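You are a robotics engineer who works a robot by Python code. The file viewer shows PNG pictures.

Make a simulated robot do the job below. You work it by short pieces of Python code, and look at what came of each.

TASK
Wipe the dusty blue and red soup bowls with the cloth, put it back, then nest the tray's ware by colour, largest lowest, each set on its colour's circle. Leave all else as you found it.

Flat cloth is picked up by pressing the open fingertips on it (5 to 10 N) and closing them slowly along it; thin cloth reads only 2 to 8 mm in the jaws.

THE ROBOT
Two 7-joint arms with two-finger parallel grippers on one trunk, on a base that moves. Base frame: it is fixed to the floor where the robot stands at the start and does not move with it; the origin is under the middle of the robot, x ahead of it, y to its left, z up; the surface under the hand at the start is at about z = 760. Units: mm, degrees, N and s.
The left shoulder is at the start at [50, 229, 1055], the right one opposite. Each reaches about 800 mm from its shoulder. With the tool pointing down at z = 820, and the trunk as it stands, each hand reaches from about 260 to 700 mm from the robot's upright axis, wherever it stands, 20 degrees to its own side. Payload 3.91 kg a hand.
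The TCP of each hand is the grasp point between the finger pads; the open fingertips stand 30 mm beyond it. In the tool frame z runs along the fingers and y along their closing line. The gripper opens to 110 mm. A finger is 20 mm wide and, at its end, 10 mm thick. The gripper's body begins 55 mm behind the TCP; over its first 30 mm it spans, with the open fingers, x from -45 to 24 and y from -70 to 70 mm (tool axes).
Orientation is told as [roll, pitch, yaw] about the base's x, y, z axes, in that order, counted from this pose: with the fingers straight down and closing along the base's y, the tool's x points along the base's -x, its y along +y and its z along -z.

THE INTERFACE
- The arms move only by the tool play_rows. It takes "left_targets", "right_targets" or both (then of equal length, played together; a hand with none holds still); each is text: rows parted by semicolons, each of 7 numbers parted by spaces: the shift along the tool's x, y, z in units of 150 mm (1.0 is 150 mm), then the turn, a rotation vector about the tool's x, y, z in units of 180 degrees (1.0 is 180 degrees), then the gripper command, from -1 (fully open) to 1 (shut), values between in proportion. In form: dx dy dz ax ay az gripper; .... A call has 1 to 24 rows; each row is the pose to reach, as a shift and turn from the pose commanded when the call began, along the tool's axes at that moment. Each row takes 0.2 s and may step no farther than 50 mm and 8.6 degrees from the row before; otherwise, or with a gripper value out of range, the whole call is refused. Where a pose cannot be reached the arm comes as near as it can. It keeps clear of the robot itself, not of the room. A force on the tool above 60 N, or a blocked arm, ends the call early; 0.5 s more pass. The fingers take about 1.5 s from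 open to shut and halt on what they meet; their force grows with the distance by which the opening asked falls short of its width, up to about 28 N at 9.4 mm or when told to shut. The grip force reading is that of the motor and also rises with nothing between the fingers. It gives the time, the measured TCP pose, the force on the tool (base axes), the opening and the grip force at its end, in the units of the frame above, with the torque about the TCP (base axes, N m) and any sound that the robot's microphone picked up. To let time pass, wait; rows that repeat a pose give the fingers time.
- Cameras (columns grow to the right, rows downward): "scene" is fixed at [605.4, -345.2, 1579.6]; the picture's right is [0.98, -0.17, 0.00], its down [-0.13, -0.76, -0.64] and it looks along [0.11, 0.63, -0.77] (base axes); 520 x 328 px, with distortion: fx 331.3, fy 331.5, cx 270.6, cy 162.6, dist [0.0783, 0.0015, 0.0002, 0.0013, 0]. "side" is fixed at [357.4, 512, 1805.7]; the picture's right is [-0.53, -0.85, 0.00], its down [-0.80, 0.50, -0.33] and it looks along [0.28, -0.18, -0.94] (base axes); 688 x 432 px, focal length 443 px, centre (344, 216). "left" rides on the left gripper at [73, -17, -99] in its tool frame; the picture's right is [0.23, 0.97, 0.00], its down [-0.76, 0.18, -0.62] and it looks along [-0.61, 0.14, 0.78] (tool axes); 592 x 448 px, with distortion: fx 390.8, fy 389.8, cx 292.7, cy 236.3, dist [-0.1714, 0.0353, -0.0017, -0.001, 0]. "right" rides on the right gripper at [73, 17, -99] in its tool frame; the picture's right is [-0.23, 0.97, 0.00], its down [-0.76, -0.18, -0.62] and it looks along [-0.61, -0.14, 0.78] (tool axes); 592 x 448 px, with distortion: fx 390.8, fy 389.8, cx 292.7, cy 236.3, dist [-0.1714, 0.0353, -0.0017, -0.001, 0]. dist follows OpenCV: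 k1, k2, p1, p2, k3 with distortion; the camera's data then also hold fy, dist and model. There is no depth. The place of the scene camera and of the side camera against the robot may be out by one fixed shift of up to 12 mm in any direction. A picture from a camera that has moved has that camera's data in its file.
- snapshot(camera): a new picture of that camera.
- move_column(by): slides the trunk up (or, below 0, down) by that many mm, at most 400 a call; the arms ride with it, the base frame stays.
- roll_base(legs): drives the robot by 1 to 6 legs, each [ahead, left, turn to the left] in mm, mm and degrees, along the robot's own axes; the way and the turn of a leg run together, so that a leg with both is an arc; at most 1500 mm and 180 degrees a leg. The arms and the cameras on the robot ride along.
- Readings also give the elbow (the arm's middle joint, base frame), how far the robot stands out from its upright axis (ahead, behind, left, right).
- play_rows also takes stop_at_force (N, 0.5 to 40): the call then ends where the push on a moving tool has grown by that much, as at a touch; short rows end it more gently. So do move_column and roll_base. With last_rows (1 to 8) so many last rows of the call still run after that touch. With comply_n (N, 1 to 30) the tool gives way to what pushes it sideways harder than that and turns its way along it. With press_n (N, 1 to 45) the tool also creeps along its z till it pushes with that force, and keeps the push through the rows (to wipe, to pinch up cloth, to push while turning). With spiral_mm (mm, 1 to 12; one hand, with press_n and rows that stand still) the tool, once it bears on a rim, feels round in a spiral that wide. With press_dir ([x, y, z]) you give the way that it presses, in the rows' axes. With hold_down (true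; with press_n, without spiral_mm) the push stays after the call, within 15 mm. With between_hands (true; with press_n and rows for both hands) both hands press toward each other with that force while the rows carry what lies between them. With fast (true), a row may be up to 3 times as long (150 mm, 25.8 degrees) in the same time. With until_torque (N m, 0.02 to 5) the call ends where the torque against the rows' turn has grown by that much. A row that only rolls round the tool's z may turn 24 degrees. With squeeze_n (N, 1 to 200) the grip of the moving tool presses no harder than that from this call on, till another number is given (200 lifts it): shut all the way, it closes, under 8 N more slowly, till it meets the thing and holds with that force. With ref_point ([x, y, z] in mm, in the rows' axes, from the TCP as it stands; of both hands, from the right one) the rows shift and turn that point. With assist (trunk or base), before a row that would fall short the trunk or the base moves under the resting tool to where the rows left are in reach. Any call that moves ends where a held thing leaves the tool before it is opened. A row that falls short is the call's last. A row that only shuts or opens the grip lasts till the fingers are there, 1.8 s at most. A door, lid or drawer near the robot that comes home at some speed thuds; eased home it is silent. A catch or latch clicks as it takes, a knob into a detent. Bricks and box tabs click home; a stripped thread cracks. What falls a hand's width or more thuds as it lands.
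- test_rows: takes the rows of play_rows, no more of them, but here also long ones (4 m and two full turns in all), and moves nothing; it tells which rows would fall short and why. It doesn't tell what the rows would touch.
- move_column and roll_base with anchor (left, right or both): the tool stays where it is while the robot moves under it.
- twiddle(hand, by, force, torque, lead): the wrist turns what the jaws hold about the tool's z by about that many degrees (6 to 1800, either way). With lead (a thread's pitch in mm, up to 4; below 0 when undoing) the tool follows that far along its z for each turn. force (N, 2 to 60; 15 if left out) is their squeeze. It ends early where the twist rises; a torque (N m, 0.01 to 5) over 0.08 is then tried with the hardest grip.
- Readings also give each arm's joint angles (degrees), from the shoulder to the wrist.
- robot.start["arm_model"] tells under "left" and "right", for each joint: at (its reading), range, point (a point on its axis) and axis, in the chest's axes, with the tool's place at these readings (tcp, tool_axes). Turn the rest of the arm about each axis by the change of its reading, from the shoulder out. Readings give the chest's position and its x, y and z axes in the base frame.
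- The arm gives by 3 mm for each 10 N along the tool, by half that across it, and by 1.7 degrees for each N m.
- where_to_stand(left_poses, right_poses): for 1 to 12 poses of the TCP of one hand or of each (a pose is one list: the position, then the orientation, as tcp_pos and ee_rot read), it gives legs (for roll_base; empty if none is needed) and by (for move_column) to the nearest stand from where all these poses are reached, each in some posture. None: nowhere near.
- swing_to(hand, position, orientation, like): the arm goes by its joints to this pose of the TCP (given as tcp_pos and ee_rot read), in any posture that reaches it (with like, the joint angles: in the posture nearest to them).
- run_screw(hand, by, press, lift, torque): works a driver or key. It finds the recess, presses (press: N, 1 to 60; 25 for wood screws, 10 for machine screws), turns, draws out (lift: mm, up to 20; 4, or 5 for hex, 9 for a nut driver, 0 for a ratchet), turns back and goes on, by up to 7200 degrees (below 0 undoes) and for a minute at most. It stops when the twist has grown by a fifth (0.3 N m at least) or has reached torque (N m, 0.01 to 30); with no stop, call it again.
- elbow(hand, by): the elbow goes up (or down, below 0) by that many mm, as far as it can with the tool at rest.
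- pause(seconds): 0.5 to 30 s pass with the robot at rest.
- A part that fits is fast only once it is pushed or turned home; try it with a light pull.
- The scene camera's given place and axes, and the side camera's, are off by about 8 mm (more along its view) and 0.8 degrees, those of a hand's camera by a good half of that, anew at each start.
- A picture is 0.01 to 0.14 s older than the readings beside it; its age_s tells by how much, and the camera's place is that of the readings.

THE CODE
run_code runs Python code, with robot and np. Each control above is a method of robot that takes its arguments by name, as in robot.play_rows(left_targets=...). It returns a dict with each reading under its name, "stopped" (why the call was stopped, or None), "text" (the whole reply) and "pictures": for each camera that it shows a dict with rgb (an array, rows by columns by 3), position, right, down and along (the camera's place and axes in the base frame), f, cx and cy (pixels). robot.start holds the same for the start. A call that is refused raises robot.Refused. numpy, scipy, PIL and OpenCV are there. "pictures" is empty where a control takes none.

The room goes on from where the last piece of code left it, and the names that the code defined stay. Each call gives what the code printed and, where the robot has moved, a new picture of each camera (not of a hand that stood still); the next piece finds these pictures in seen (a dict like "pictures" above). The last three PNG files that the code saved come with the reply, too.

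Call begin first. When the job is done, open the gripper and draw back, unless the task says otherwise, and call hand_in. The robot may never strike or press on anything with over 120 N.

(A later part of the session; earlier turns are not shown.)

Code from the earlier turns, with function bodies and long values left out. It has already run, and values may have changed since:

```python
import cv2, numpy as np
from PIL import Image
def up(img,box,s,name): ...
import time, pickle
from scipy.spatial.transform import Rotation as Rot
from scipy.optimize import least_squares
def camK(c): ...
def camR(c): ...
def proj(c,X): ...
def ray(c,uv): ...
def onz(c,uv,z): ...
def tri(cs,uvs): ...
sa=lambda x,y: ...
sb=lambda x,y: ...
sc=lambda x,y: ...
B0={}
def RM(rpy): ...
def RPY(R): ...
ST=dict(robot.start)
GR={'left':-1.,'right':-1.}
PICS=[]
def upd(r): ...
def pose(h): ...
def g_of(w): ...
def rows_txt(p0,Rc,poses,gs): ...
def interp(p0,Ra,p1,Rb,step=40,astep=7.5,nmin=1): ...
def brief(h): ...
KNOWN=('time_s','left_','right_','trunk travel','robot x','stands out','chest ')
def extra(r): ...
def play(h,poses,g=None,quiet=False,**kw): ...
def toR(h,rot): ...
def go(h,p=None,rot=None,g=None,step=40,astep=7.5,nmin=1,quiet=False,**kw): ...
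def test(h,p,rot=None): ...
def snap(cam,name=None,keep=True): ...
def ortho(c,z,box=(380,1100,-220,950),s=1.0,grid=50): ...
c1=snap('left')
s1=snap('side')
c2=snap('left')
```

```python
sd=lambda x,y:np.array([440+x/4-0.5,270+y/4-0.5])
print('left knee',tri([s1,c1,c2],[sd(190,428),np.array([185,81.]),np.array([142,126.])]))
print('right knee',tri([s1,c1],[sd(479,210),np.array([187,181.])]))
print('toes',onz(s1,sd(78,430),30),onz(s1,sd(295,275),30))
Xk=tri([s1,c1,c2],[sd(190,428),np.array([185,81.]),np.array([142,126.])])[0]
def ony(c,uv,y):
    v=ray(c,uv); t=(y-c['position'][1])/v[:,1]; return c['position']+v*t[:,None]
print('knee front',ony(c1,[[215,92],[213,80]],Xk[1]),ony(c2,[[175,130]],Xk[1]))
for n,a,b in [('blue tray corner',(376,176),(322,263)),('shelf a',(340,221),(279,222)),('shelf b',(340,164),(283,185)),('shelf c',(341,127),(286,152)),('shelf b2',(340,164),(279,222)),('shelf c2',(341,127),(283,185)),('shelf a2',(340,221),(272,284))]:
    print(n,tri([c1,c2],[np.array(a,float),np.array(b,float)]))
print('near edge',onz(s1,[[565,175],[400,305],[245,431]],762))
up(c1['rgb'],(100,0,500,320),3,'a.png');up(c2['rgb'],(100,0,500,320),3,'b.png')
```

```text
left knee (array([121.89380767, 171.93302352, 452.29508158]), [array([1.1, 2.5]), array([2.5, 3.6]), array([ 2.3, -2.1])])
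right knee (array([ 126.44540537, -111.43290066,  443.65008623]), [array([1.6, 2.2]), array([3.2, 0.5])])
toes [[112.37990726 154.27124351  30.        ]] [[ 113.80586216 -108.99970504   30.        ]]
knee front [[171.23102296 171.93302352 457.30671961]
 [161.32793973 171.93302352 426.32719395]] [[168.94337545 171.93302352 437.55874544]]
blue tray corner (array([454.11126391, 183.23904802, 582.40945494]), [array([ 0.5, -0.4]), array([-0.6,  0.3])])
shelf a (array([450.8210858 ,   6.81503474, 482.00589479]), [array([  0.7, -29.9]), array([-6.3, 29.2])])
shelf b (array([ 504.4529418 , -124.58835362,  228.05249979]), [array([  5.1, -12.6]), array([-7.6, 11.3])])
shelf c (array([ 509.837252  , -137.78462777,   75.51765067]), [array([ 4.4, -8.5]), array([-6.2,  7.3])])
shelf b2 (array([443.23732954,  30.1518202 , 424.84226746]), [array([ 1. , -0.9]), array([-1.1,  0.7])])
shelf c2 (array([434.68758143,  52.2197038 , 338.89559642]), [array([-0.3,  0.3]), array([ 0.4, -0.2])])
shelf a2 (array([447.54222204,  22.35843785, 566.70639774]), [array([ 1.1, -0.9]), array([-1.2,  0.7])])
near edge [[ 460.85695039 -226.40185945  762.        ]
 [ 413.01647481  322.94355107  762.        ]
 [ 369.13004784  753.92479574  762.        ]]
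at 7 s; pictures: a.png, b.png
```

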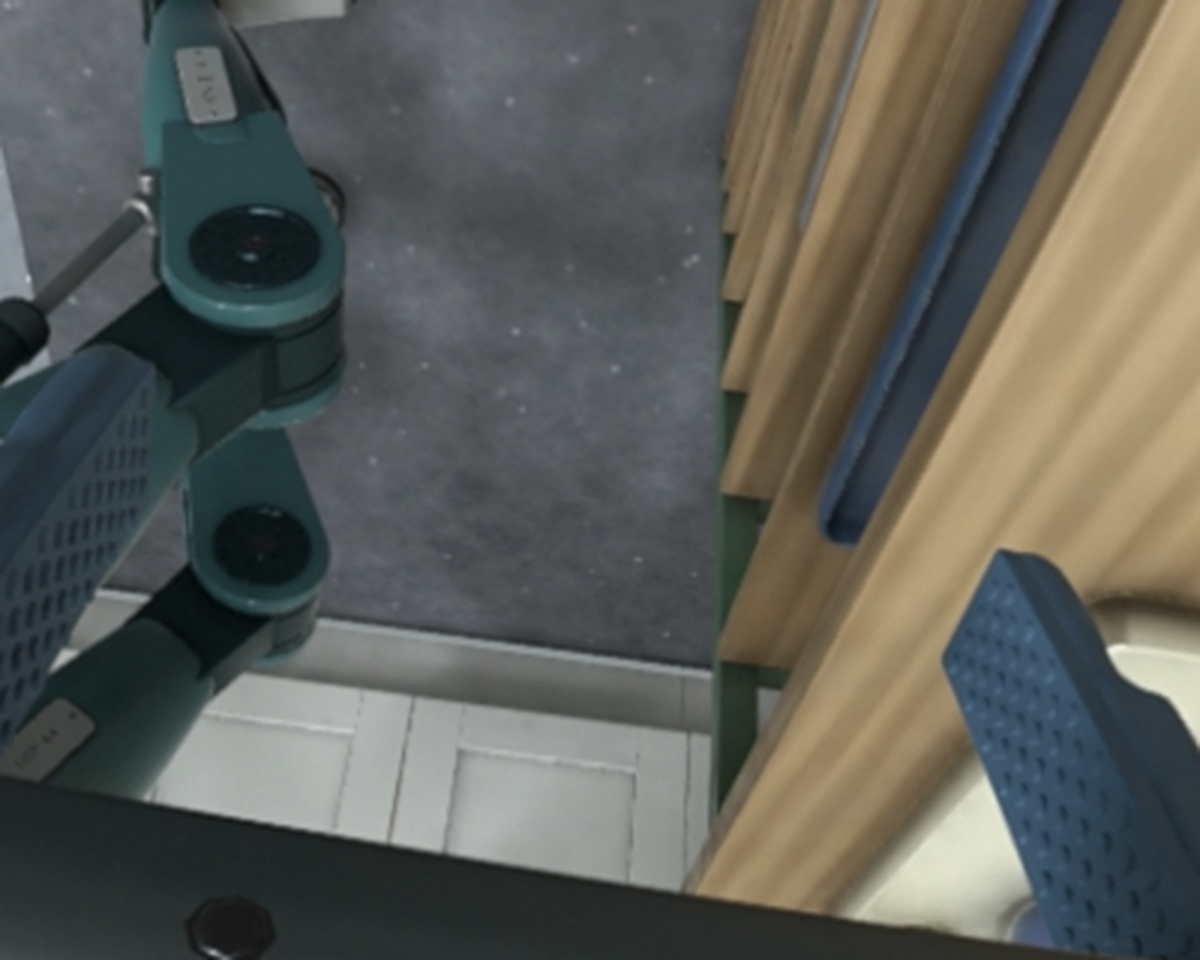

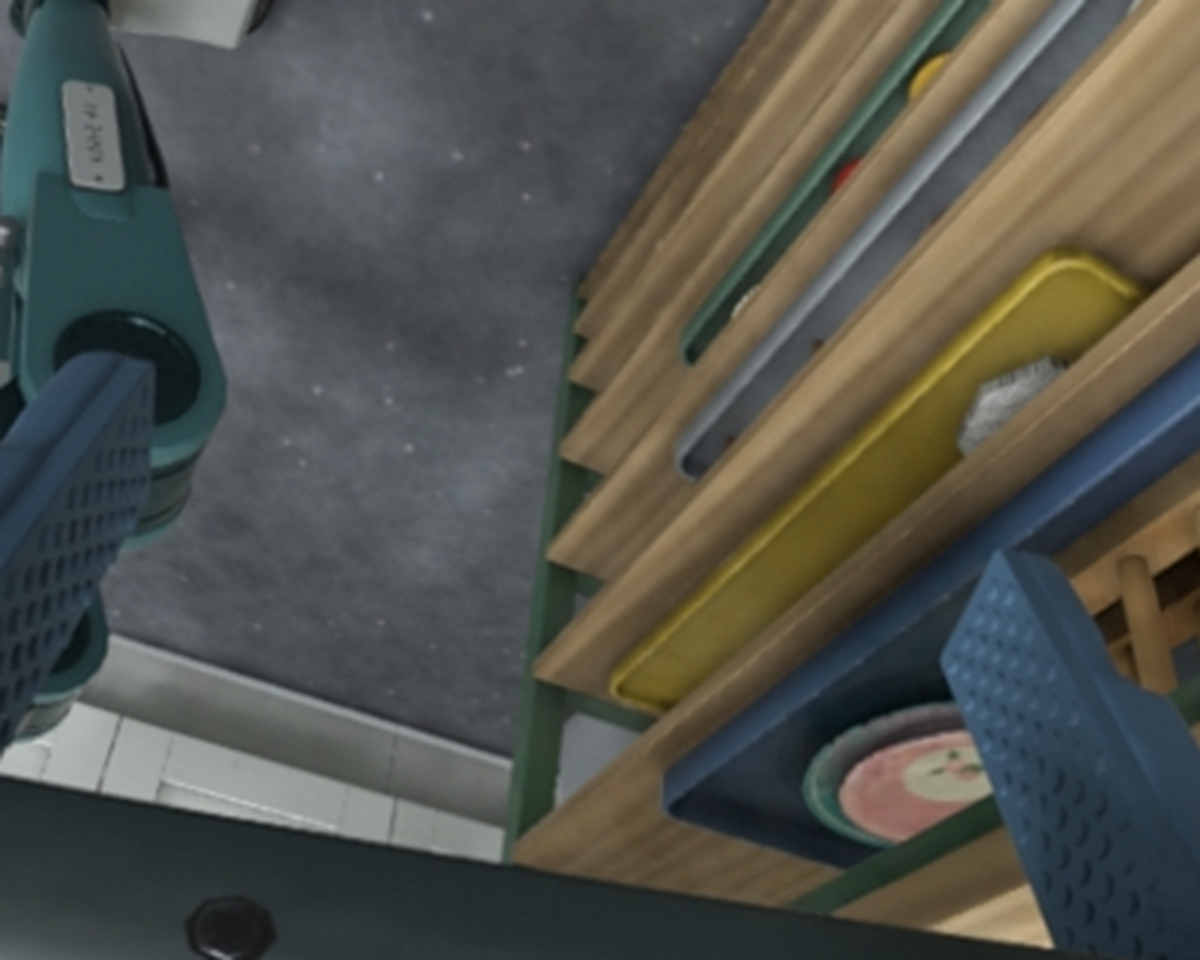

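```python
def extra(r):
    return [l for l in r['text'].split('\n') if l.strip() and not l.startswith(KNOWN) and 'joints allow a turn' not in l]
def sheet(cs,name,cols=3,s=1.0):
    ims=[c['rgb'] if isinstance(c,dict) else c for c in cs]
    H=max(i.shape[0] for i in ims); W=max(i.shape[1] for i in ims)
    rows=int(np.ceil(len(ims)/cols)); out=np.zeros((H*rows,W*cols,3),np.uint8)
    for i,im in enumerate(ims): out[(i//cols)*H:(i//cols)*H+im.shape[0],(i%cols)*W:(i%cols)*W+im.shape[1]]=im
    im=Image.fromarray(out)
    if s!=1: im=im.resize((int(im.width*s),int(im.height*s)),Image.LANCZOS)
    im.save(name)
def look(h,p,rot):
    go(h,p,rot); upd(robot.pause(seconds=0.5)); return snap(h)
go('left',[250,540,980],[0,-10,-50])
cs=[]
for p,rot in [([480,560,980],[0,0,0]),([560,520,960],[0,0,20]),([560,440,980],[0,0,-70]),([580,300,980],[0,0,-40]),([600,280,930],[0,0,0]),([540,220,1020],[0,0,10])]:
    cs.append(look('left',p,rot))
print(ST['chest position'])
sheet(cs,'a.png')
```

```text
left p=[248.7, 540.4, 978.8] r=[0.2, -9.8, -50.2] F=[0.4, -0.6, -0.9] T=[-0.01, 0.0, 0.01] open=109.9 gf=0.0
left p=[481.9, 559.8, 978.2] r=[-0.2, 0.2, 0.1] F=[1.1, 0.5, -0.5] T=[0.02, 0.01, 0.02] open=109.9 gf=0.1
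left p=[560.2, 518.4, 960.3] r=[0.2, 0.3, 20.1] F=[-0.3, -0.4, 0.3] T=[-0.01, -0.02, -0.03] open=109.9 gf=0.0
left p=[559.6, 439.3, 981.3] r=[-0.3, -0.1, -70.0] F=[0.7, -0.1, 0.4] T=[0.0, 0.0, -0.03] open=109.9 gf=0.1
left p=[580.5, 301.5, 980.5] r=[0.0, 0.2, -39.7] F=[-0.6, 0.4, 0.5] T=[0.02, 0.02, 0.01] open=109.9 gf=0.1
left p=[600.7, 280.0, 929.3] r=[0.1, -0.2, -0.1] F=[-0.6, -0.1, -0.7] T=[0.02, -0.05, 0.01] open=109.9 gf=0.2
left p=[540.6, 220.6, 1018.9] r=[0.1, 0.0, 10.2] F=[-0.6, -0.1, -0.7] T=[0.0, -0.01, 0.0] open=109.9 gf=0.2
[1.1, 0.2, 1206.1]
at 21 s; pictures: scene, left, side, a.png
```

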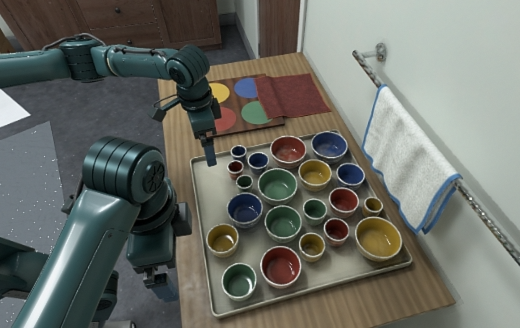

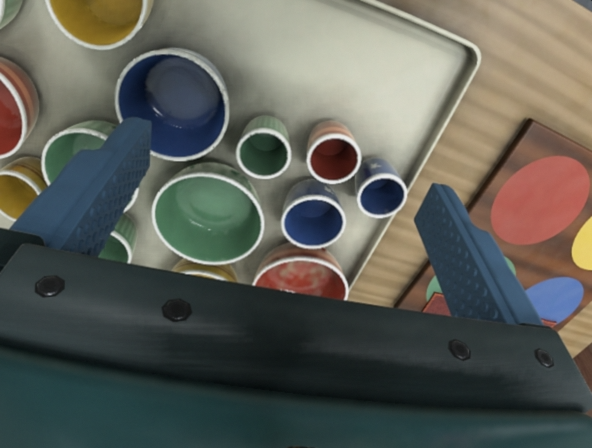

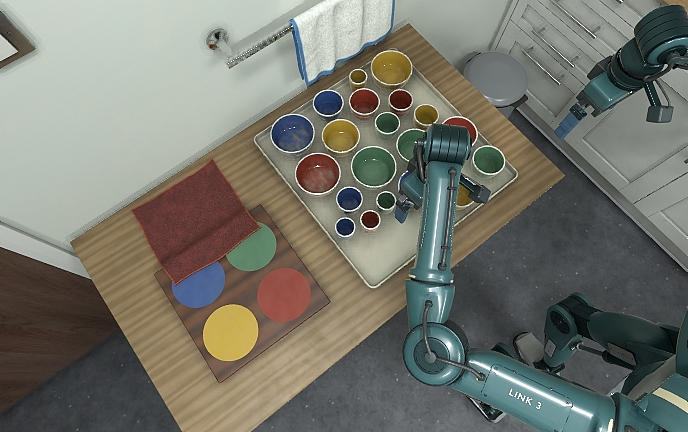

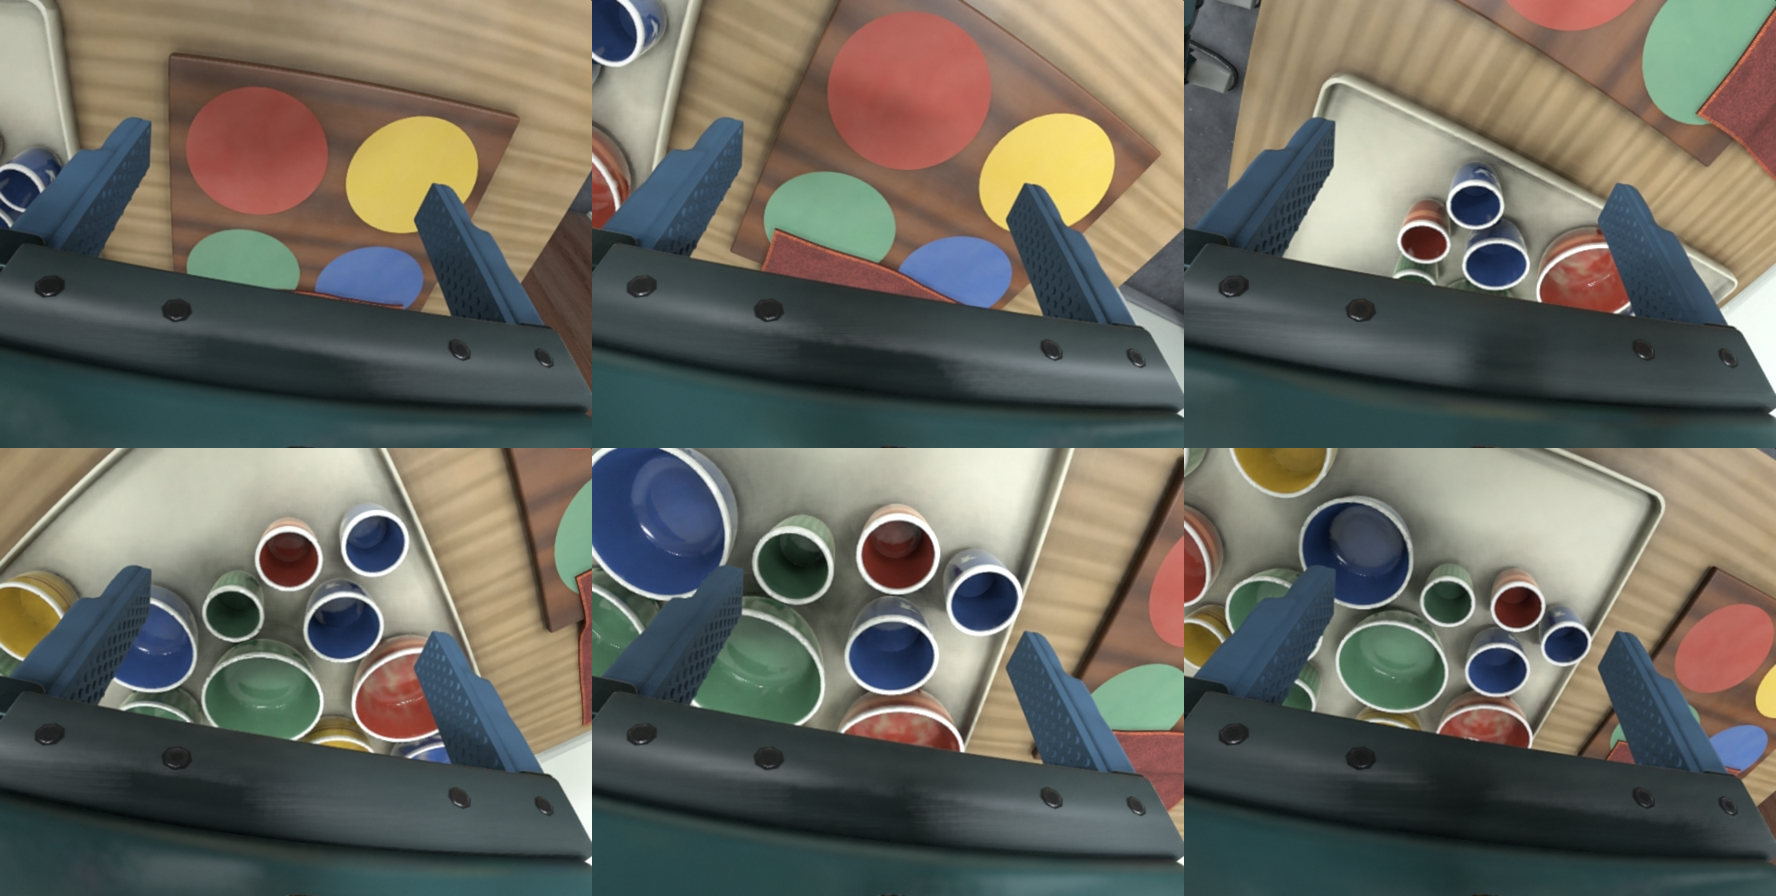

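```python
CMD={h:[*pose(h),1] for h in('left','right')}
def cpose(h): return CMD[h][0].copy(),CMD[h][1].copy()
def reset(h): CMD[h]=[*pose(h),1]
def fuse(h,p,R):
    pm,Rm=pose(h); n=min(CMD[h][2]+1,6)
    rv=Rot.from_matrix(Rm@R.T).as_rotvec()
    if np.linalg.norm(pm-p)>5 or np.degrees(np.linalg.norm(rv))>1.5: 
        print('  (off aim by',(pm-p).round(1),np.degrees(rv).round(1),')'); CMD[h]=[pm,Rm,1]
    else: CMD[h]=[p+(pm-p)/n,Rot.from_rotvec(rv/n).as_matrix()@R,n]
def play(h,poses,g=None,quiet=False,contact=False,**kw):
    if g is not None: GR[h]=g
    r=None
    for i in range(0,len(poses),24):
        ch=poses[i:i+24]; p0,Rc=cpose(h)
        r=upd(robot.play_rows(**{h+'_targets':rows_txt(p0,Rc,ch,[GR[h]]*len(ch))},**kw))
        ex=extra(r)
        if r['stopped'] or ex: print('  !',r['stopped'],ex)
        if r['stopped'] or 'press_n' in kw or 'comply_n' in kw: reset(h)
        elif contact: CMD[h][0],CMD[h][1]=np.array(ch[-1][0]),ch[-1][1]
        else: fuse(h,*ch[-1])
        if r['stopped']: break
    return r
def toR(h,rot):
    if rot is None: return cpose(h)[1]
    rot=np.asarray(rot,float)
    return rot if rot.shape==(3,3) else RM(rot)
def go(h,p=None,rot=None,g=None,step=40,astep=7.5,nmin=1,quiet=False,**kw):
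    p0,Ra=cpose(h); p=p0 if p is None else np.asarray(p,float)
    r=play(h,interp(p0,Ra,p,toR(h,rot),step,astep,nmin),g,quiet,**kw)
    if not quiet: print(brief(h))
    return r
def snap(cam,name=None,keep=True):
    r=robot.snapshot(camera=cam); c=dict(r['pictures'][cam]); c['cam']=cam; c['t']=ST['time_s']
    if cam in('left','right'): c['tcp']=pose(cam); c['cmd']=cpose(cam)
    if keep: PICS.append(c)
    if name: Image.fromarray(c['rgb']).save(name)
    return c
def look(h,p,rot):
    go(h,p,rot,quiet=True); upd(robot.pause(seconds=0.5)); print(brief(h)); return snap(h)
cs=[]
for p,rot in [([560,240,960],[0,0,60]),([520,300,880],[0,-30,0]),([600,430,860],[0,-35,-40])]:
    print(test('left',p,rot)); cs.append(look('left',p,rot))
go('left',[450,500,1000],[0,0,0])
for p,rot in [([540,-20,980],[0,0,0]),([540,100,960],[0,0,30]),([580,-60,950],[0,0,70]),([540,160,980],[0,0,0]),([560,40,950],[0,0,-50]),([500,0,880],[0,-30,10])]:
    print(test('right',p,rot)); cs.append(look('right',p,rot))
sheet(cs,'a.png')
```

```text
every row is in reach
left p=[558.1, 238.3, 960.6] r=[0.0, 0.0, 60.1] F=[0.3, -0.4, -0.2] T=[0.02, -0.03, 0.0] open=109.9 gf=0.1
every row is in reach
left p=[517.7, 299.5, 881.1] r=[0.3, -30.3, -0.1] F=[-0.3, 0.0, -0.1] T=[0.01, 0.0, -0.03] open=109.9 gf=0.0
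every row is in reach
left p=[599.3, 431.7, 862.9] r=[0.2, -35.0, -39.8] F=[-0.5, -0.1, 0.2] T=[0.01, -0.02, 0.03] open=109.9 gf=0.0
left p=[450.3, 500.9, 999.9] r=[0.2, -0.1, 0.0] F=[0.0, 0.2, -0.5] T=[-0.02, 0.02, 0.01] open=109.9 gf=0.1
every row is in reach
right p=[537.8, -20.4, 977.5] r=[0.1, 0.0, 0.0] F=[-0.3, 0.1, -0.2] T=[-0.01, -0.02, 0.02] open=109.8 gf=0.1
every row is in reach
right p=[539.1, 99.6, 960.2] r=[-0.1, 0.2, 30.1] F=[-0.8, 0.6, -0.5] T=[-0.02, -0.01, 0.0] open=109.8 gf=0.1
right hand would fall short: row 2, 3 (row 2: joint 7 at its end (1 is at the shoulder); short by 49.0 mm and 12.0 degrees; another posture of the arm reaches the last pose; with assist the robot looks for a place from which the rows are in reach)
  ! None ['right hand out of reach, approached as far as the arm can: row 3 (row 3: joint 7 at its end (1 is at the shoulder); short by 21.0 mm and 5.0 degrees)']
  (off aim by [-23.8 101.9   6.1] [ -0.   -0.2 -25.4] )
right p=[556.2, 41.9, 956.0] r=[-0.1, 0.1, 44.5] F=[0.1, 0.3, -0.9] T=[0.0, 0.02, 0.01] open=109.8 gf=0.0
right hand would fall short: row 3 (row 3: joint 2 at its end (1 is at the shoulder); short by 37.0 mm and 13.0 degrees; no clear posture reaches the last pose from here; it does with the base 100.0 mm ahead and 0.0 to the left; it does with the tool turned by [21.0, -21.0, 0.0] degrees about the base axes; with assist the robot looks for a place from which the rows are in reach)
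  ! None ['right hand out of reach, approached as far as the arm can: row 5 (row 5: joint 2 at its end (1 is at the shoulder); short by 18.0 mm and 7.0 degrees)']
  (off aim by [  3.2 -40.   -7.5] [ 0.2 -0.2 13.9] )
right p=[543.2, 120.3, 972.5] r=[0.2, -0.2, 14.0] F=[0.2, -0.5, 0.4] T=[-0.03, -0.04, 0.0] open=109.8 gf=0.0
every row is in reach
right p=[557.3, 39.8, 952.3] r=[-0.1, -0.1, -49.9] F=[0.0, -0.8, -0.2] T=[0.01, -0.02, 0.03] open=109.8 gf=0.1
every row is in reach
right p=[499.1, -0.3, 879.4] r=[-0.1, -29.9, 10.1] F=[0.0, 0.5, 0.9] T=[-0.01, -0.02, 0.02] open=109.8 gf=0.1
at 43 s; pictures: scene, right, left, side, a.png
```

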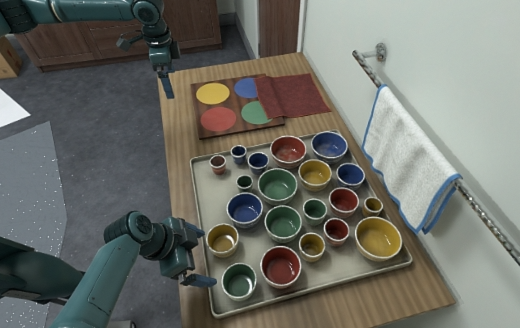

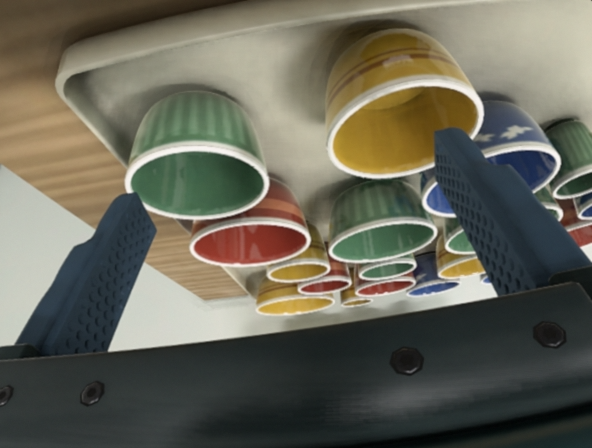

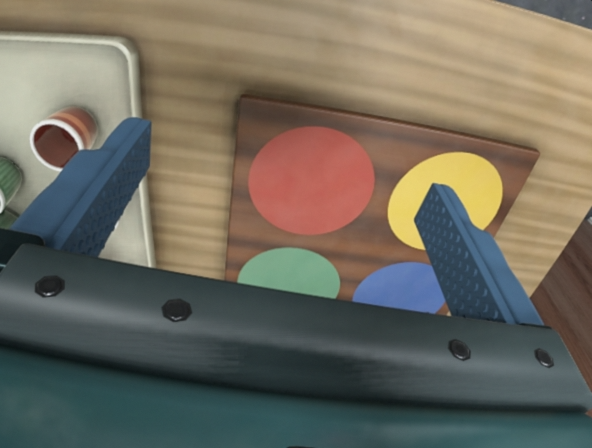

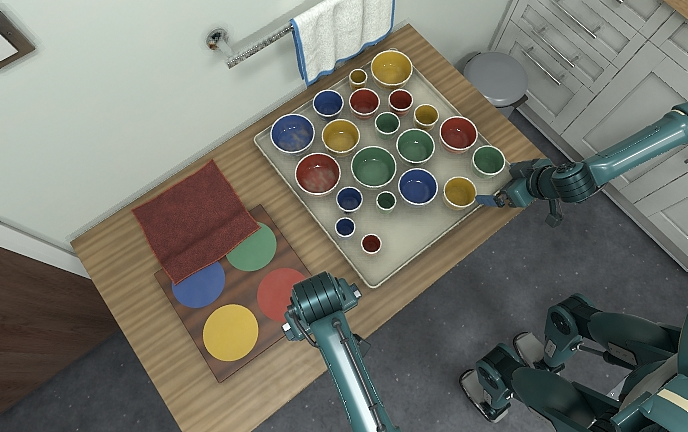

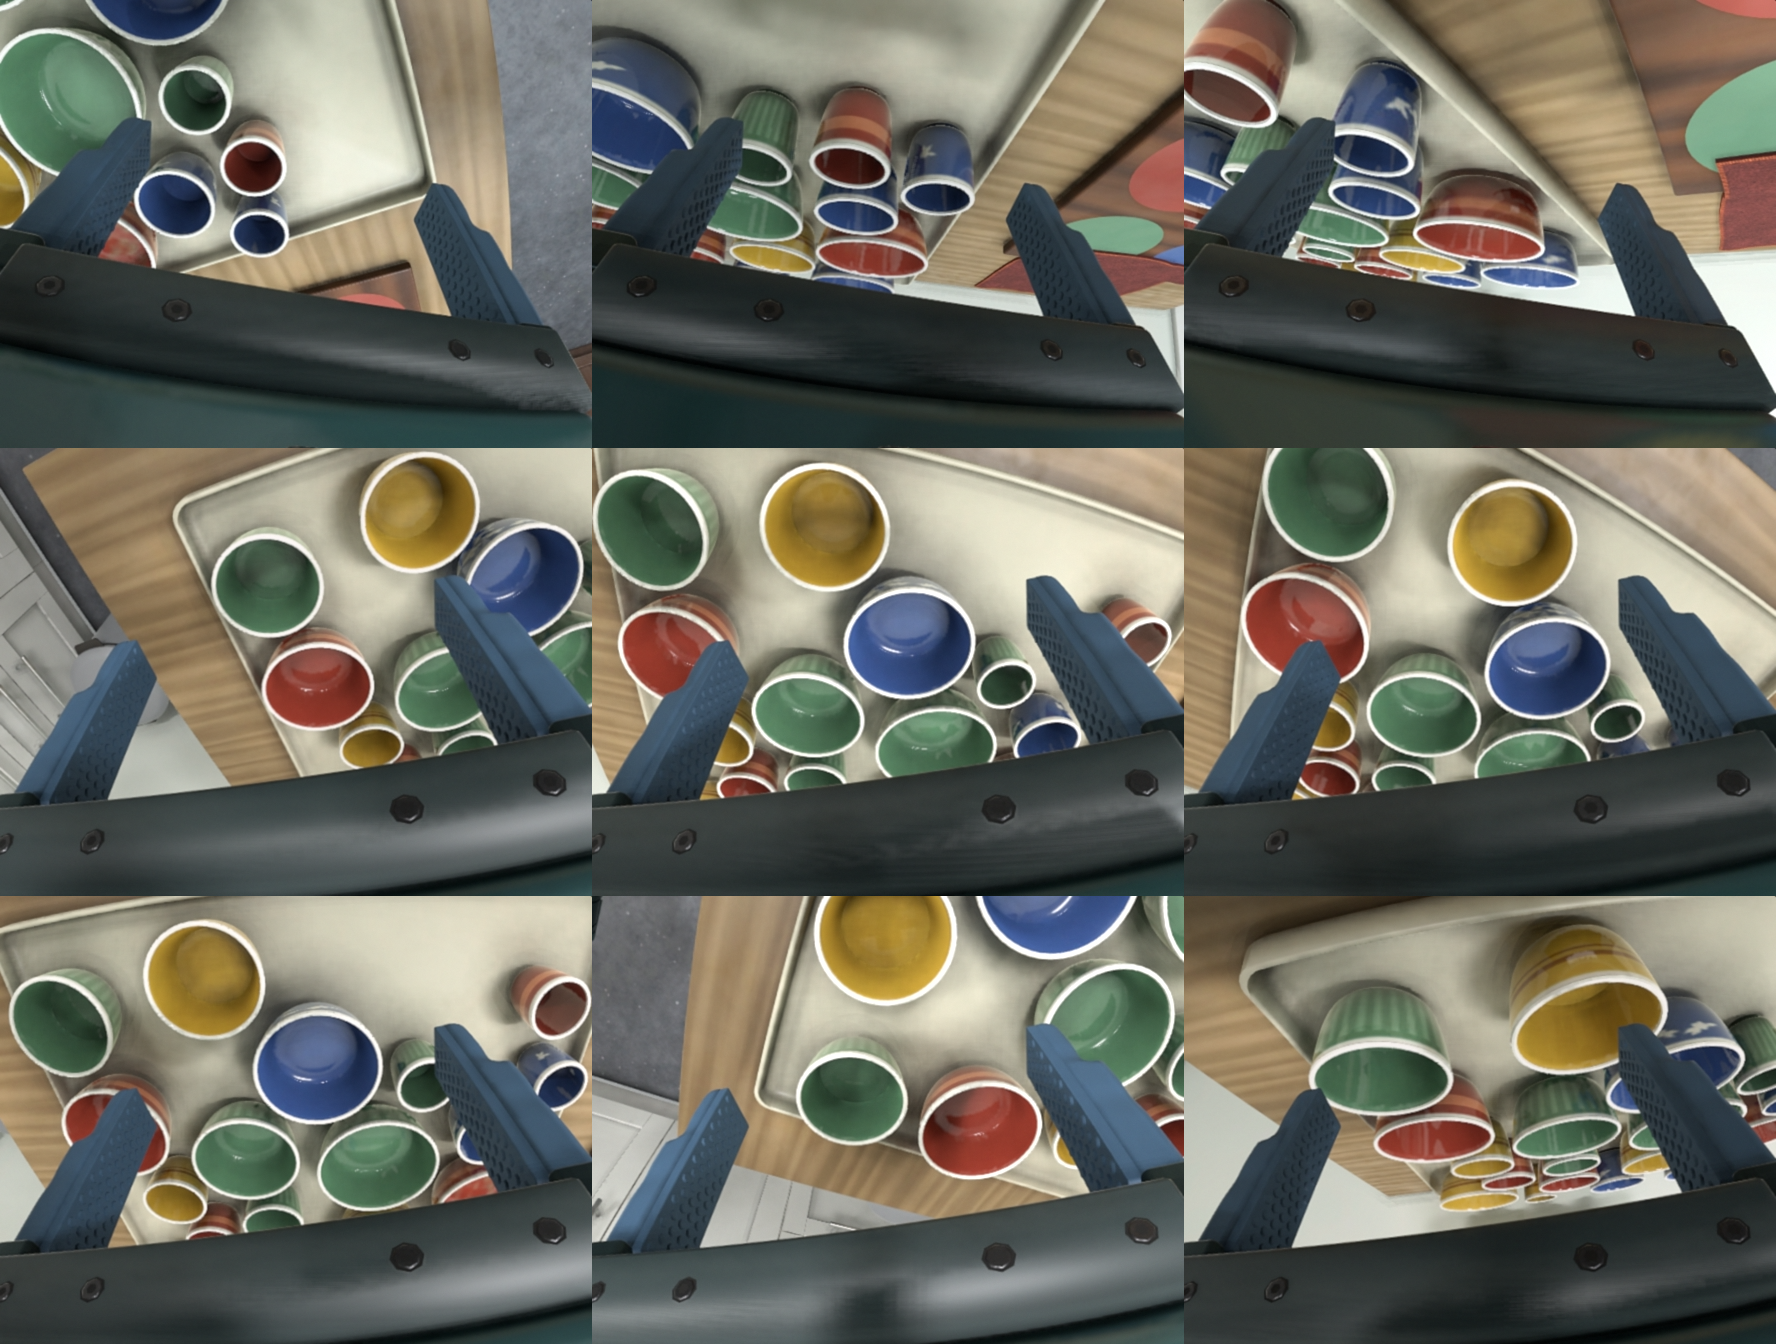

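```python
go('right',[470,-60,1000],[0,0,0])
print(ST['left_joint angles'],ST['right_joint angles'])
snap('side');snap('scene')
from scipy.ndimage import map_coordinates, gaussian_filter, gaussian_filter1d
def gmask(cam):
    m=np.zeros((448,592),np.uint8)
    if cam=='left':
        polys=[[(0,225),(70,150),(100,143),(125,112),(157,115),(155,168),(105,250),(430,300),(410,215),(432,178),(455,182),(500,235),(545,315),(592,320),(592,448),(0,448)]]
    else:
        polys=[[(0,340),(12,340),(70,245),(115,192),(140,187),(162,228),(90,345),(485,292),(430,178),(430,125),(468,123),(490,158),(520,163),(592,250),(592,448),(0,448)]]
    for p in polys: cv2.fillPoly(m,[np.array(p,np.int32)],1)
    return m
GM={h:gmask(h) for h in('left','right')}
def white(c):
    if 'w' not in c: c['w']=c['rgb'].astype(float).min(2)
    return c['w']
def valid(c,uv):
    H,W=c['rgb'].shape[:2]
    ok=(uv[:,0]>2)&(uv[:,0]<W-3)&(uv[:,1]>2)&(uv[:,1]<H-3)
    m=c.get('mask',GM.get(c.get('cam')))
    if m is not None:
        u=np.clip(uv[:,0].round().astype(int),0,W-1); v=np.clip(uv[:,1].round().astype(int),0,H-1); ok&=m[v,u]==0
    return ok
def samp(img,uv): return map_coordinates(img,[uv[:,1],uv[:,0]],order=1,mode='nearest')
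def circ(b,n=72,dr=0):
    a=np.linspace(0,2*np.pi,n,endpoint=False); return np.c_[b[0]+(b[3]+dr)*np.cos(a),b[1]+(b[3]+dr)*np.sin(a),np.full(n,b[2])]
def infront(c,X):
    Y=(np.atleast_2d(X)-c['position'])@camR(c).T
    return (Y[:,2]>20)&(np.hypot(Y[:,0],Y[:,1])<1.15*Y[:,2])
def coarse(c,b,rng=14,st=1.5):
    w=white(c); best=(-1e9,0,0)
    A=[circ(b,48,d) for d in(0,-4.5,4.5)]
    if not infront(c,A[0]).all(): return None
    for dx in np.arange(-rng,rng+.1,st):
        for dy in np.arange(-rng,rng+.1,st):
            u=[proj(c,a+[dx,dy,0]) for a in A]; ok=valid(c,u[0])
            if ok.sum()<26: continue
            s=(samp(w,u[0])-0.7*samp(w,u[1])-0.3*samp(w,u[2]))[ok].mean()
            if s>best[0]: best=(s,dx,dy)
    return best
def rimpts(c,b,rng=4.5,n=72):
    w=white(c); a=np.linspace(0,2*np.pi,n,endpoint=False); ds=np.arange(-rng-4,rng+4.01,0.25); out=[]
    for t in a:
        X=np.c_[b[0]+(b[3]+ds)*np.cos(t),b[1]+(b[3]+ds)*np.sin(t),np.full(len(ds),b[2])]
        uv=proj(c,X)
        if not valid(c,uv).all(): continue
        p=gaussian_filter1d(samp(w,uv),1.5); m=np.abs(ds)<=rng
        i=np.flatnonzero(m)[np.argmax(p[m])]
        lo=p[max(0,i-22):i+1].min(); hi=p[i:i+23].min()
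        if p[i]-lo<45 or p[i]-hi<18: continue
        j=i
        while j>0 and p[j]>(p[i]+lo)/2: j-=1
        k=i
        while k<len(p)-1 and p[k]>(p[i]+hi)/2: k+=1
        e0=j+((p[i]+lo)/2-p[j])/(p[j+1]-p[j]+1e-9); e1=k-((p[i]+hi)/2-p[k])/(p[k-1]-p[k]+1e-9)
        e=(e0+e1)/2; out.append([np.interp(e,np.arange(len(ds)),uv[:,0]),np.interp(e,np.arange(len(ds)),uv[:,1]),(e1-e0)*0.25])
    return np.array(out).reshape(-1,3)
def fitc(c,uv,b,free_r=False):
    Xp=onz(c,uv,b[2])
    f=lambda q:np.hypot(Xp[:,0]-q[0],Xp[:,1]-q[1])-(q[2] if free_r else b[3])
    s=least_squares(f,[b[0],b[1],b[3]] if free_r else b[:2],loss='soft_l1',f_scale=0.4)
    return s.x,f(s.x)
RAD={5:53.3,4:45.5,3:37.8,2:30,1:22}
OBS=[]
for i,c in enumerate(PICS):
    if c['cam'] in('scene','side') and i>3: continue
    for k,b in B0.items():
        if k=='R1' and c.get('t',0)>24.5: continue
        b=np.r_[b[:2],820,RAD[int(k[1])]]
        v=b[:3]-c['position']
        if -v[2]/np.linalg.norm(v)<0.55: continue
        co=coarse(c,b,14,2)
        if co is None or co[0]<45: continue
        b[:2]+=co[1:]
        pts=rimpts(c,b)
        if len(pts)<30: continue
        q,res=fitc(c,pts[:,:2],b,True); g=np.abs(res)<1.2
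        if g.sum()<30: continue
        OBS.append((i,k,pts[g,:2]))
        if c['cam'] in('left','right'): print(i,c['cam'],k,(q[:2]-B0[k][:2]).round(1),q[2].round(1),g.sum(),res[g].std().round(2),np.median(pts[:,2]).round(1))
```

```text
right p=[469.8, -61.8, 1002.5] r=[0.3, 0.1, -0.2] F=[0.3, 0.2, 0.1] T=[0.02, 0.02, 0.0] open=109.8 gf=0.1
[73.7, 74.1, -72.9, 82.9, 85.3, -90.9, 8.1] [92.7, 23.4, -96.7, 92.1, -87.5, 84.0, -111.3]
0 left B1 [-16.8   4.6] 21.8 53 0.25 4.1
0 left R1 [-16.6   6.7] 21.7 72 0.18 3.9
0 left G1 [-17.2   9.1] 21.7 41 0.2 3.9
1 right R4 [-11.6   4.5] 46.0 48 0.13 4.3
1 right G3 [-11.    4.6] 38.1 61 0.07 4.0
1 right Y3 [-9.6  4.2] 38.3 42 0.18 4.1
4 left R5 [-17.9   4.6] 53.0 41 0.15 4.7
4 left G5 [-16.4   7.6] 53.1 51 0.12 4.7
4 left Y3 [-12.6  12.1] 37.6 72 0.16 4.1
4 left B2 [-15.3   6.2] 29.7 72 0.1 4.3
4 left B1 [-13.9   5. ] 22.0 72 0.12 4.2
4 left R1 [-14.    6.1] 21.9 72 0.11 4.1
4 left G1 [-14.2   8. ] 22.0 72 0.15 4.1
5 right B4 [-9.9  4.4] 46.2 72 0.13 4.0
5 right R4 [-10.9   3.8] 46.2 72 0.11 4.4
5 right G3 [-10.8   3.7] 38.3 72 0.11 3.9
5 right Y3 [-9.8  3.8] 38.3 72 0.1 3.8
5 right R2 [-12.1   2.1] 30.2 72 0.16 5.4
5 right Y2 [-11.6   2.3] 30.3 72 0.11 4.8
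13 left B2 [-16.1  16.7] 29.1 46 0.15 3.9
13 left B1 [-13.7  14.4] 21.6 72 0.12 3.7
13 left R1 [-13.6  16.5] 21.6 70 0.17 3.9
14 left B2 [-16.2   9.5] 29.0 72 0.09 3.5
14 left B1 [-13.6   7.1] 21.5 72 0.08 3.4
14 left R1 [-13.2   9.6] 21.4 72 0.07 3.3
14 left G1 [-14.   12.7] 21.5 72 0.12 3.4
15 left B2 [-13.2   5.7] 29.0 72 0.14 3.5
15 left B1 [-10.7   3.5] 21.5 71 0.19 3.5
15 left R1 [-10.4   6. ] 21.5 72 0.07 3.2
15 left G1 [-11.2   9.2] 21.5 67 0.09 3.4
16 left G5 [-14.6   5.3] 52.5 62 0.12 3.7
16 left B4 [-11.7   9.4] 44.9 59 0.28 3.5
16 left B2 [-12.9   2.8] 29.3 72 0.12 3.9
16 left B1 [-11.1   1.1] 21.7 72 0.23 3.8
16 left R1 [-11.   3.] 21.7 72 0.08 3.6
16 left G1 [-11.6   5.5] 21.8 72 0.11 3.5
17 left B2 [-12.1   1.3] 29.2 54 0.15 3.9
17 left B1 [-9.9 -0.9] 21.5 72 0.21 3.7
17 left R1 [-9.7  1.6] 21.5 72 0.1 3.4
17 left G1 [-10.6   4.8] 21.5 69 0.12 3.2
20 right B4 [-10.2   5.9] 46.0 40 0.1 3.7
20 right R4 [-11.1   5.8] 46.1 72 0.18 4.4
20 right G4 [-11.5   4.9] 46.2 41 0.09 4.5
20 right G3 [-10.7   5.6] 38.2 72 0.15 3.8
20 right Y3 [-9.9  5.4] 38.3 57 0.1 3.5
20 right Y2 [-12.    4.4] 30.1 42 0.14 4.1
21 right G5 [-9.1  1.7] 53.6 40 0.13 3.8
21 right B4 [-8.1  4.2] 45.8 72 0.1 3.8
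21 right R4 [-9.   5.9] 46.3 40 0.17 4.5
21 right G4 [-9.9  3.5] 45.8 72 0.12 4.4
21 right G3 [-8.4  5.5] 38.1 59 0.13 3.9
21 right Y3 [-7.3  4.5] 38.0 68 0.06 3.4
21 right Y2 [-10.7   3.4] 30.3 36 0.14 4.7
21 right G1 [-8.   2.2] 22.2 71 0.17 3.7
22 right B4 [-7.   4.9] 45.9 72 0.13 3.6
22 right R4 [-8.1  5.6] 46.0 55 0.12 4.1
22 right G4 [-8.6  4. ] 45.9 72 0.14 4.0
22 right G3 [-7.5  5.4] 38.2 50 0.1 3.7
22 right Y3 [-6.5  4.9] 38.1 72 0.06 3.3
22 right R2 [-10.1   4.2] 30.1 32 0.34 5.1
22 right Y2 [-9.3  3.5] 30.4 37 0.14 4.3
22 right G1 [-6.7  3.3] 22.2 70 0.18 3.9
23 right G5 [-11.1   1.8] 53.7 54 0.11 3.7
23 right B4 [-10.4   4.2] 45.9 72 0.1 3.6
23 right R4 [-11.7   5.2] 45.8 33 0.12 3.7
23 right G4 [-12.2   3.4] 45.8 72 0.11 4.3
23 right G3 [-11.    5.1] 38.1 68 0.11 4.1
23 right Y3 [-9.9  4.3] 38.0 72 0.09 3.4
23 right Y2 [-12.9   3.2] 30.0 72 0.18 4.8
23 right B1 [-9.6  1.3] 22.4 30 0.18 4.7
23 right G1 [-10.1   2.7] 22.4 44 0.09 3.8
24 right R4 [-12.8   8.6] 46.1 61 0.14 4.4
24 right G4 [-12.6   6.9] 46.1 37 0.1 4.2
24 right G3 [-12.4   8.3] 38.1 72 0.11 3.9
24 right Y3 [-11.3   7.8] 38.3 47 0.04 3.6
at 44 s; pictures: scene, right, side
```

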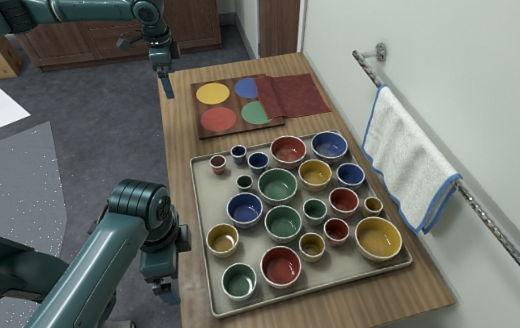

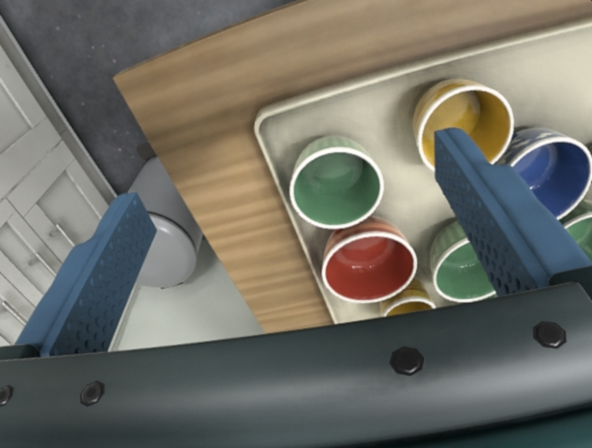

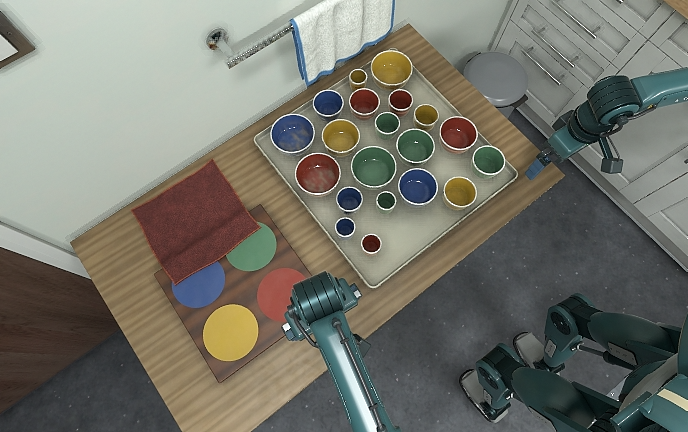

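```python
def corr(c,q,q2=None):
    R=camR(c); d=dict(c)
    d['position']=np.array(c['position'])+R.T@q[:3]
    Rn=Rot.from_rotvec(np.radians(q[3:6])).as_matrix()@R
    if q2 is not None:
        Q=Rot.from_rotvec(np.radians(q2[3:])).as_matrix(); t=c['tcp'][0]
        d['position']=t+Q@(d['position']-t)+q2[:3]; Rn=Rn@Q.T
    d['right'],d['down'],d['along']=Rn
    return d
def nrm(c,uv):
    K,d=camK(c)
    n=cv2.undistortPointsIter(uv.reshape(-1,1,2).astype(float),K,d,None,None,(3,50,1e-9)).reshape(-1,2); return np.c_[n,np.ones(len(n))]
def bundle(OBS,names,init):
    cams=['left','right','scene','side']; hp=sorted({i for i,k,_ in OBS if PICS[i]['cam'] in('left','right')})
    N=[nrm(PICS[i],uv[::2]) for i,k,uv in OBS]
    x0=np.r_[np.zeros(24),np.ravel([[820,RAD[s]] for s in range(1,6)]),np.ravel([init[k][:2] for k in names]),np.zeros(6*len(hp))]
    o=34+2*len(names)
    def f(x):
        cc={}
        for i in {i for i,_,_ in OBS}:
            c=PICS[i]; j=cams.index(c['cam'])
            d=corr(c,x[6*j:6*j+6],x[o+6*hp.index(i):o+6*hp.index(i)+6] if i in hp else None); cc[i]=(d['position'],np.array([d['right'],d['down'],d['along']]))
        out=[]
        for (i,k,uv),n in zip(OBS,N):
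            s=int(k[1]); z,r=x[24+2*(s-1):26+2*(s-1)]; cx,cy=x[34+2*names.index(k):36+2*names.index(k)]
            p,R=cc[i]; v=n@R; t=(z-p[2])/v[:,2]; X=p+v*t[:,None]
            out.append((np.hypot(X[:,0]-cx,X[:,1]-cy)-r)/(t.mean()/390*0.8+0.3))
        out.append(x[:12]/np.tile([4,4,4,.5,.5,.5],2)); out.append(x[12:24]/np.tile([12,12,12,.8,.8,.8],2))
        out.append(x[o:]/np.tile([.8,.8,.8,.15,.15,.15],len(hp)))
        return np.concatenate(out)
    s=least_squares(f,x0,loss='soft_l1',x_scale='jac',max_nfev=30)
    x=s.x; cov=np.linalg.inv(s.jac.T@s.jac); sd=np.sqrt(np.diag(cov))
    CAL={c:x[6*j:6*j+6] for j,c in enumerate(cams)}
    SZ={k:x[24+2*(k-1):26+2*(k-1)] for k in range(1,6)}
    B={k:np.r_[x[34+2*j:36+2*j],SZ[int(k[1])]] for j,k in enumerate(names)}
    print('rms',s.fun.std(),'sd',sd[:40].round(2)); print('pose noise',x[o:].reshape(-1,6).std(0).round(2))
    return CAL,SZ,B
names=list(B0)
t=time.time(); CAL,SZ,B=bundle(OBS,names,{k:B0[k]+[-11,5,0,0] for k in B0}); print(time.time()-t)
for k in CAL: print(k,CAL[k].round(2))
print({k:v.round(2) for k,v in SZ.items()})
for k in B: print(k,B[k].round(1),sum(1 for o in OBS if o[1]==k))
def cc(c): return corr(c,CAL[c['cam']])
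```

```text
rms 0.16285977286090508 sd [0.89 2.61 3.13 0.14 0.14 0.14 0.73 2.55 3.12 0.09 0.11 0.12 2.71 3.48
 3.5  0.14 0.16 0.13 3.71 3.64 4.43 0.18 0.2  0.14 4.04 0.07 4.04 0.09
 4.03 0.1  4.04 0.12 4.06 0.16 1.15 1.11 0.86 0.81 0.68 0.6 ]
pose noise [0.36 0.38 0.57 0.05 0.04 0.03]
26.699103832244873
left [-0.14  3.73 -4.22 -0.05 -0.39  0.04]
right [ 3.85 -2.49  3.34  0.12 -0.08  0.14]
scene [-7.84 -4.34  9.89  0.19 -0.05  0.08]
side [-4.31  8.51  1.39  0.31 -0.11 -0.14]
{1: array([813.92,  22.57]), 2: array([813.69,  30.49]), 3: array([813.79,  38.5 ]), 4: array([813.67,  46.47]), 5: array([813.73,  54.39])}
B5 [900.3 328.2 813.7  54.4] 2
R5 [770.8 331.8 813.7  54.4] 3
G5 [713.7 206.  813.7  54.4] 6
Y5 [930.6   4.9 813.7  54.4] 2
B4 [612.8 144.7 813.7  46.5] 8
R4 [677.3 -26.9 813.7  46.5] 9
G4 [705.8  85.7 813.7  46.5] 7
Y4 [828.9 229.2 813.7  46.5] 2
B3 [927.9 205.7 813.8  38.5] 2
R3 [881.5 124.  813.8  38.5] 2
G3 [576.8 -44.3 813.8  38.5] 9
Y3 [547.   66.9 813.8  38.5] 10
B2 [673.4 302.5 813.7  30.5] 8
R2 [835.4  41.3 813.7  30.5] 4
G2 [797.  109.2 813.7  30.5] 2
Y2 [763.4  11.  813.7  30.5] 7
B1 [618.9 348.9 813.9  22.6] 10
R1 [602.7 289.1 813.9  22.6] 9
G1 [622.8 230.4 813.9  22.6] 11
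Y1 [954.2  96.1 813.9  22.6] 2
at 44 s; pictures: none, as the robot has not moved
```

```python
def edgepts(c,b,rng=8,n=90):
    img=c['rgb'].astype(float); a=np.linspace(0,2*np.pi,n,endpoint=False); ds=np.arange(-rng,rng+.01,0.25); out=[]
    ref=np.median([samp(img[:,:,j],proj(c,circ([*b[:3],b[3]*0.7],40))) for j in range(3)],axis=1)
    for t in a:
        X=np.c_[b[0]+(b[3]+ds)*np.cos(t),b[1]+(b[3]+ds)*np.sin(t),np.full(len(ds),b[2])]
        uv=proj(c,X)
        if not valid(c,uv).all() or not infront(c,X).all(): continue
        p=np.array([gaussian_filter1d(samp(img[:,:,j],uv),2) for j in range(3)])
        g=np.linalg.norm(np.gradient(p,axis=1),axis=0); i=np.argmax(g)
        if i<3 or i>len(ds)-4 or np.linalg.norm(p[:,0]-p[:,-1])<40: continue
        out.append(uv[i])
    return np.array(out).reshape(-1,2)
C0={'Y':[557,692],'R':[567,549],'G':[710,559],'B':[700,702]}
EO=[]
for i in [0,3,2,4,11,12,13,17]:
    c=cc(PICS[i]) 
    for k,p in C0.items():
        b=np.array([*p,772,62.]); uv=edgepts(c,b,10)
        if len(uv)<25: continue
        q,res=fitc(c,uv,b,True); g=np.abs(res)<1
        if g.sum()<25: continue
        EO.append((c,k,uv[g])); print(i,c['cam'],k,q.round(1),g.sum())
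def f(x):
    out=[]
    for c,k,uv in EO:
        X=onz(c,uv,x[0]); j='YRGB'.index(k); out.append(np.hypot(X[:,0]-x[2+2*j],X[:,1]-x[3+2*j])-x[1])
    return np.concatenate(out)
s=least_squares(f,np.r_[772,62,np.ravel([C0[k] for k in 'YRGB'])],loss='soft_l1',f_scale=.5); print(s.x.round(1),s.fun.std())
CIR={k:s.x[2+2*j:4+2*j] for j,k in enumerate('YRGB')}; ZB=s.x[0]
def draw(c,curves,box=None,s=3,name=None):
    H,W=c['rgb'].shape[:2]; x0,y0,x1,y1=box or (0,0,W,H)
    im=cv2.resize(c['rgb'][y0:y1,x0:x1],None,fx=s,fy=s,interpolation=cv2.INTER_CUBIC)
    for X in curves:
        X=np.atleast_2d(X); ok=infront(c,X)
        for u,v in (proj(c,X[ok])-[x0,y0]+0.5)*s-0.5: cv2.circle(im,(int(round(u)),int(round(v))),1,(255,0,255),-1)
    if name: Image.fromarray(im).save(name)
    return im
c=cc(PICS[19]); b=B['R5']
draw(c,[circ(b,60,1.7),circ([b[0],b[1],790,51],60),circ([b[0],b[1],765,38],60)],(130,40,420,300),4,'a.png')
c=cc(PICS[25]); cv=[]
for k in('G3','Y3'):
    b=B[k]; cv+=[circ(b,60,1.7),circ([b[0],b[1],790,35],60),circ([b[0],b[1],765,24],60)]
draw(c,cv,(100,0,520,260),3,'b.png')
```

```text
0 left Y [558.2 694.3  62.5] 46
0 left R [568.1 549.8  62.1] 34
3 side Y [557.6 692.9  62.2] 90
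3 side R [567.6 549.   62.2] 59
3 side G [711.6 559.2  62. ] 56
3 side B [701.5 703.   62.2] 57
2 scene Y [557.3 692.9  62.6] 70
2 scene R [567.6 549.1  61.9] 72
2 scene G [711.2 559.3  61.8] 42
2 scene B [699.4 703.4  60.9] 39
4 left Y [556.8 693.7  62.4] 90
4 left R [567.1 549.5  62.2] 76
4 left G [711.  559.9  62.6] 30
11 left Y [557.9 694.5  62.4] 73
11 left R [567.7 550.1  62.2] 67
11 left G [711.6 559.8  62.3] 43
11 left B [702.2 704.1  62.4] 33
12 left Y [556.3 693.5  62.5] 68
12 left R [566.4 548.9  62.4] 68
12 left G [710.8 558.9  62.4] 57
12 left B [700.4 703.2  62.3] 36
13 left G [711.6 558.6  61.8] 30
[772.3  62.2 557.2 693.4 567.3 549.3 711.2 559.2 701.2 703.1] 0.6279442509018672
at 44 s; pictures: a.png, b.png
```

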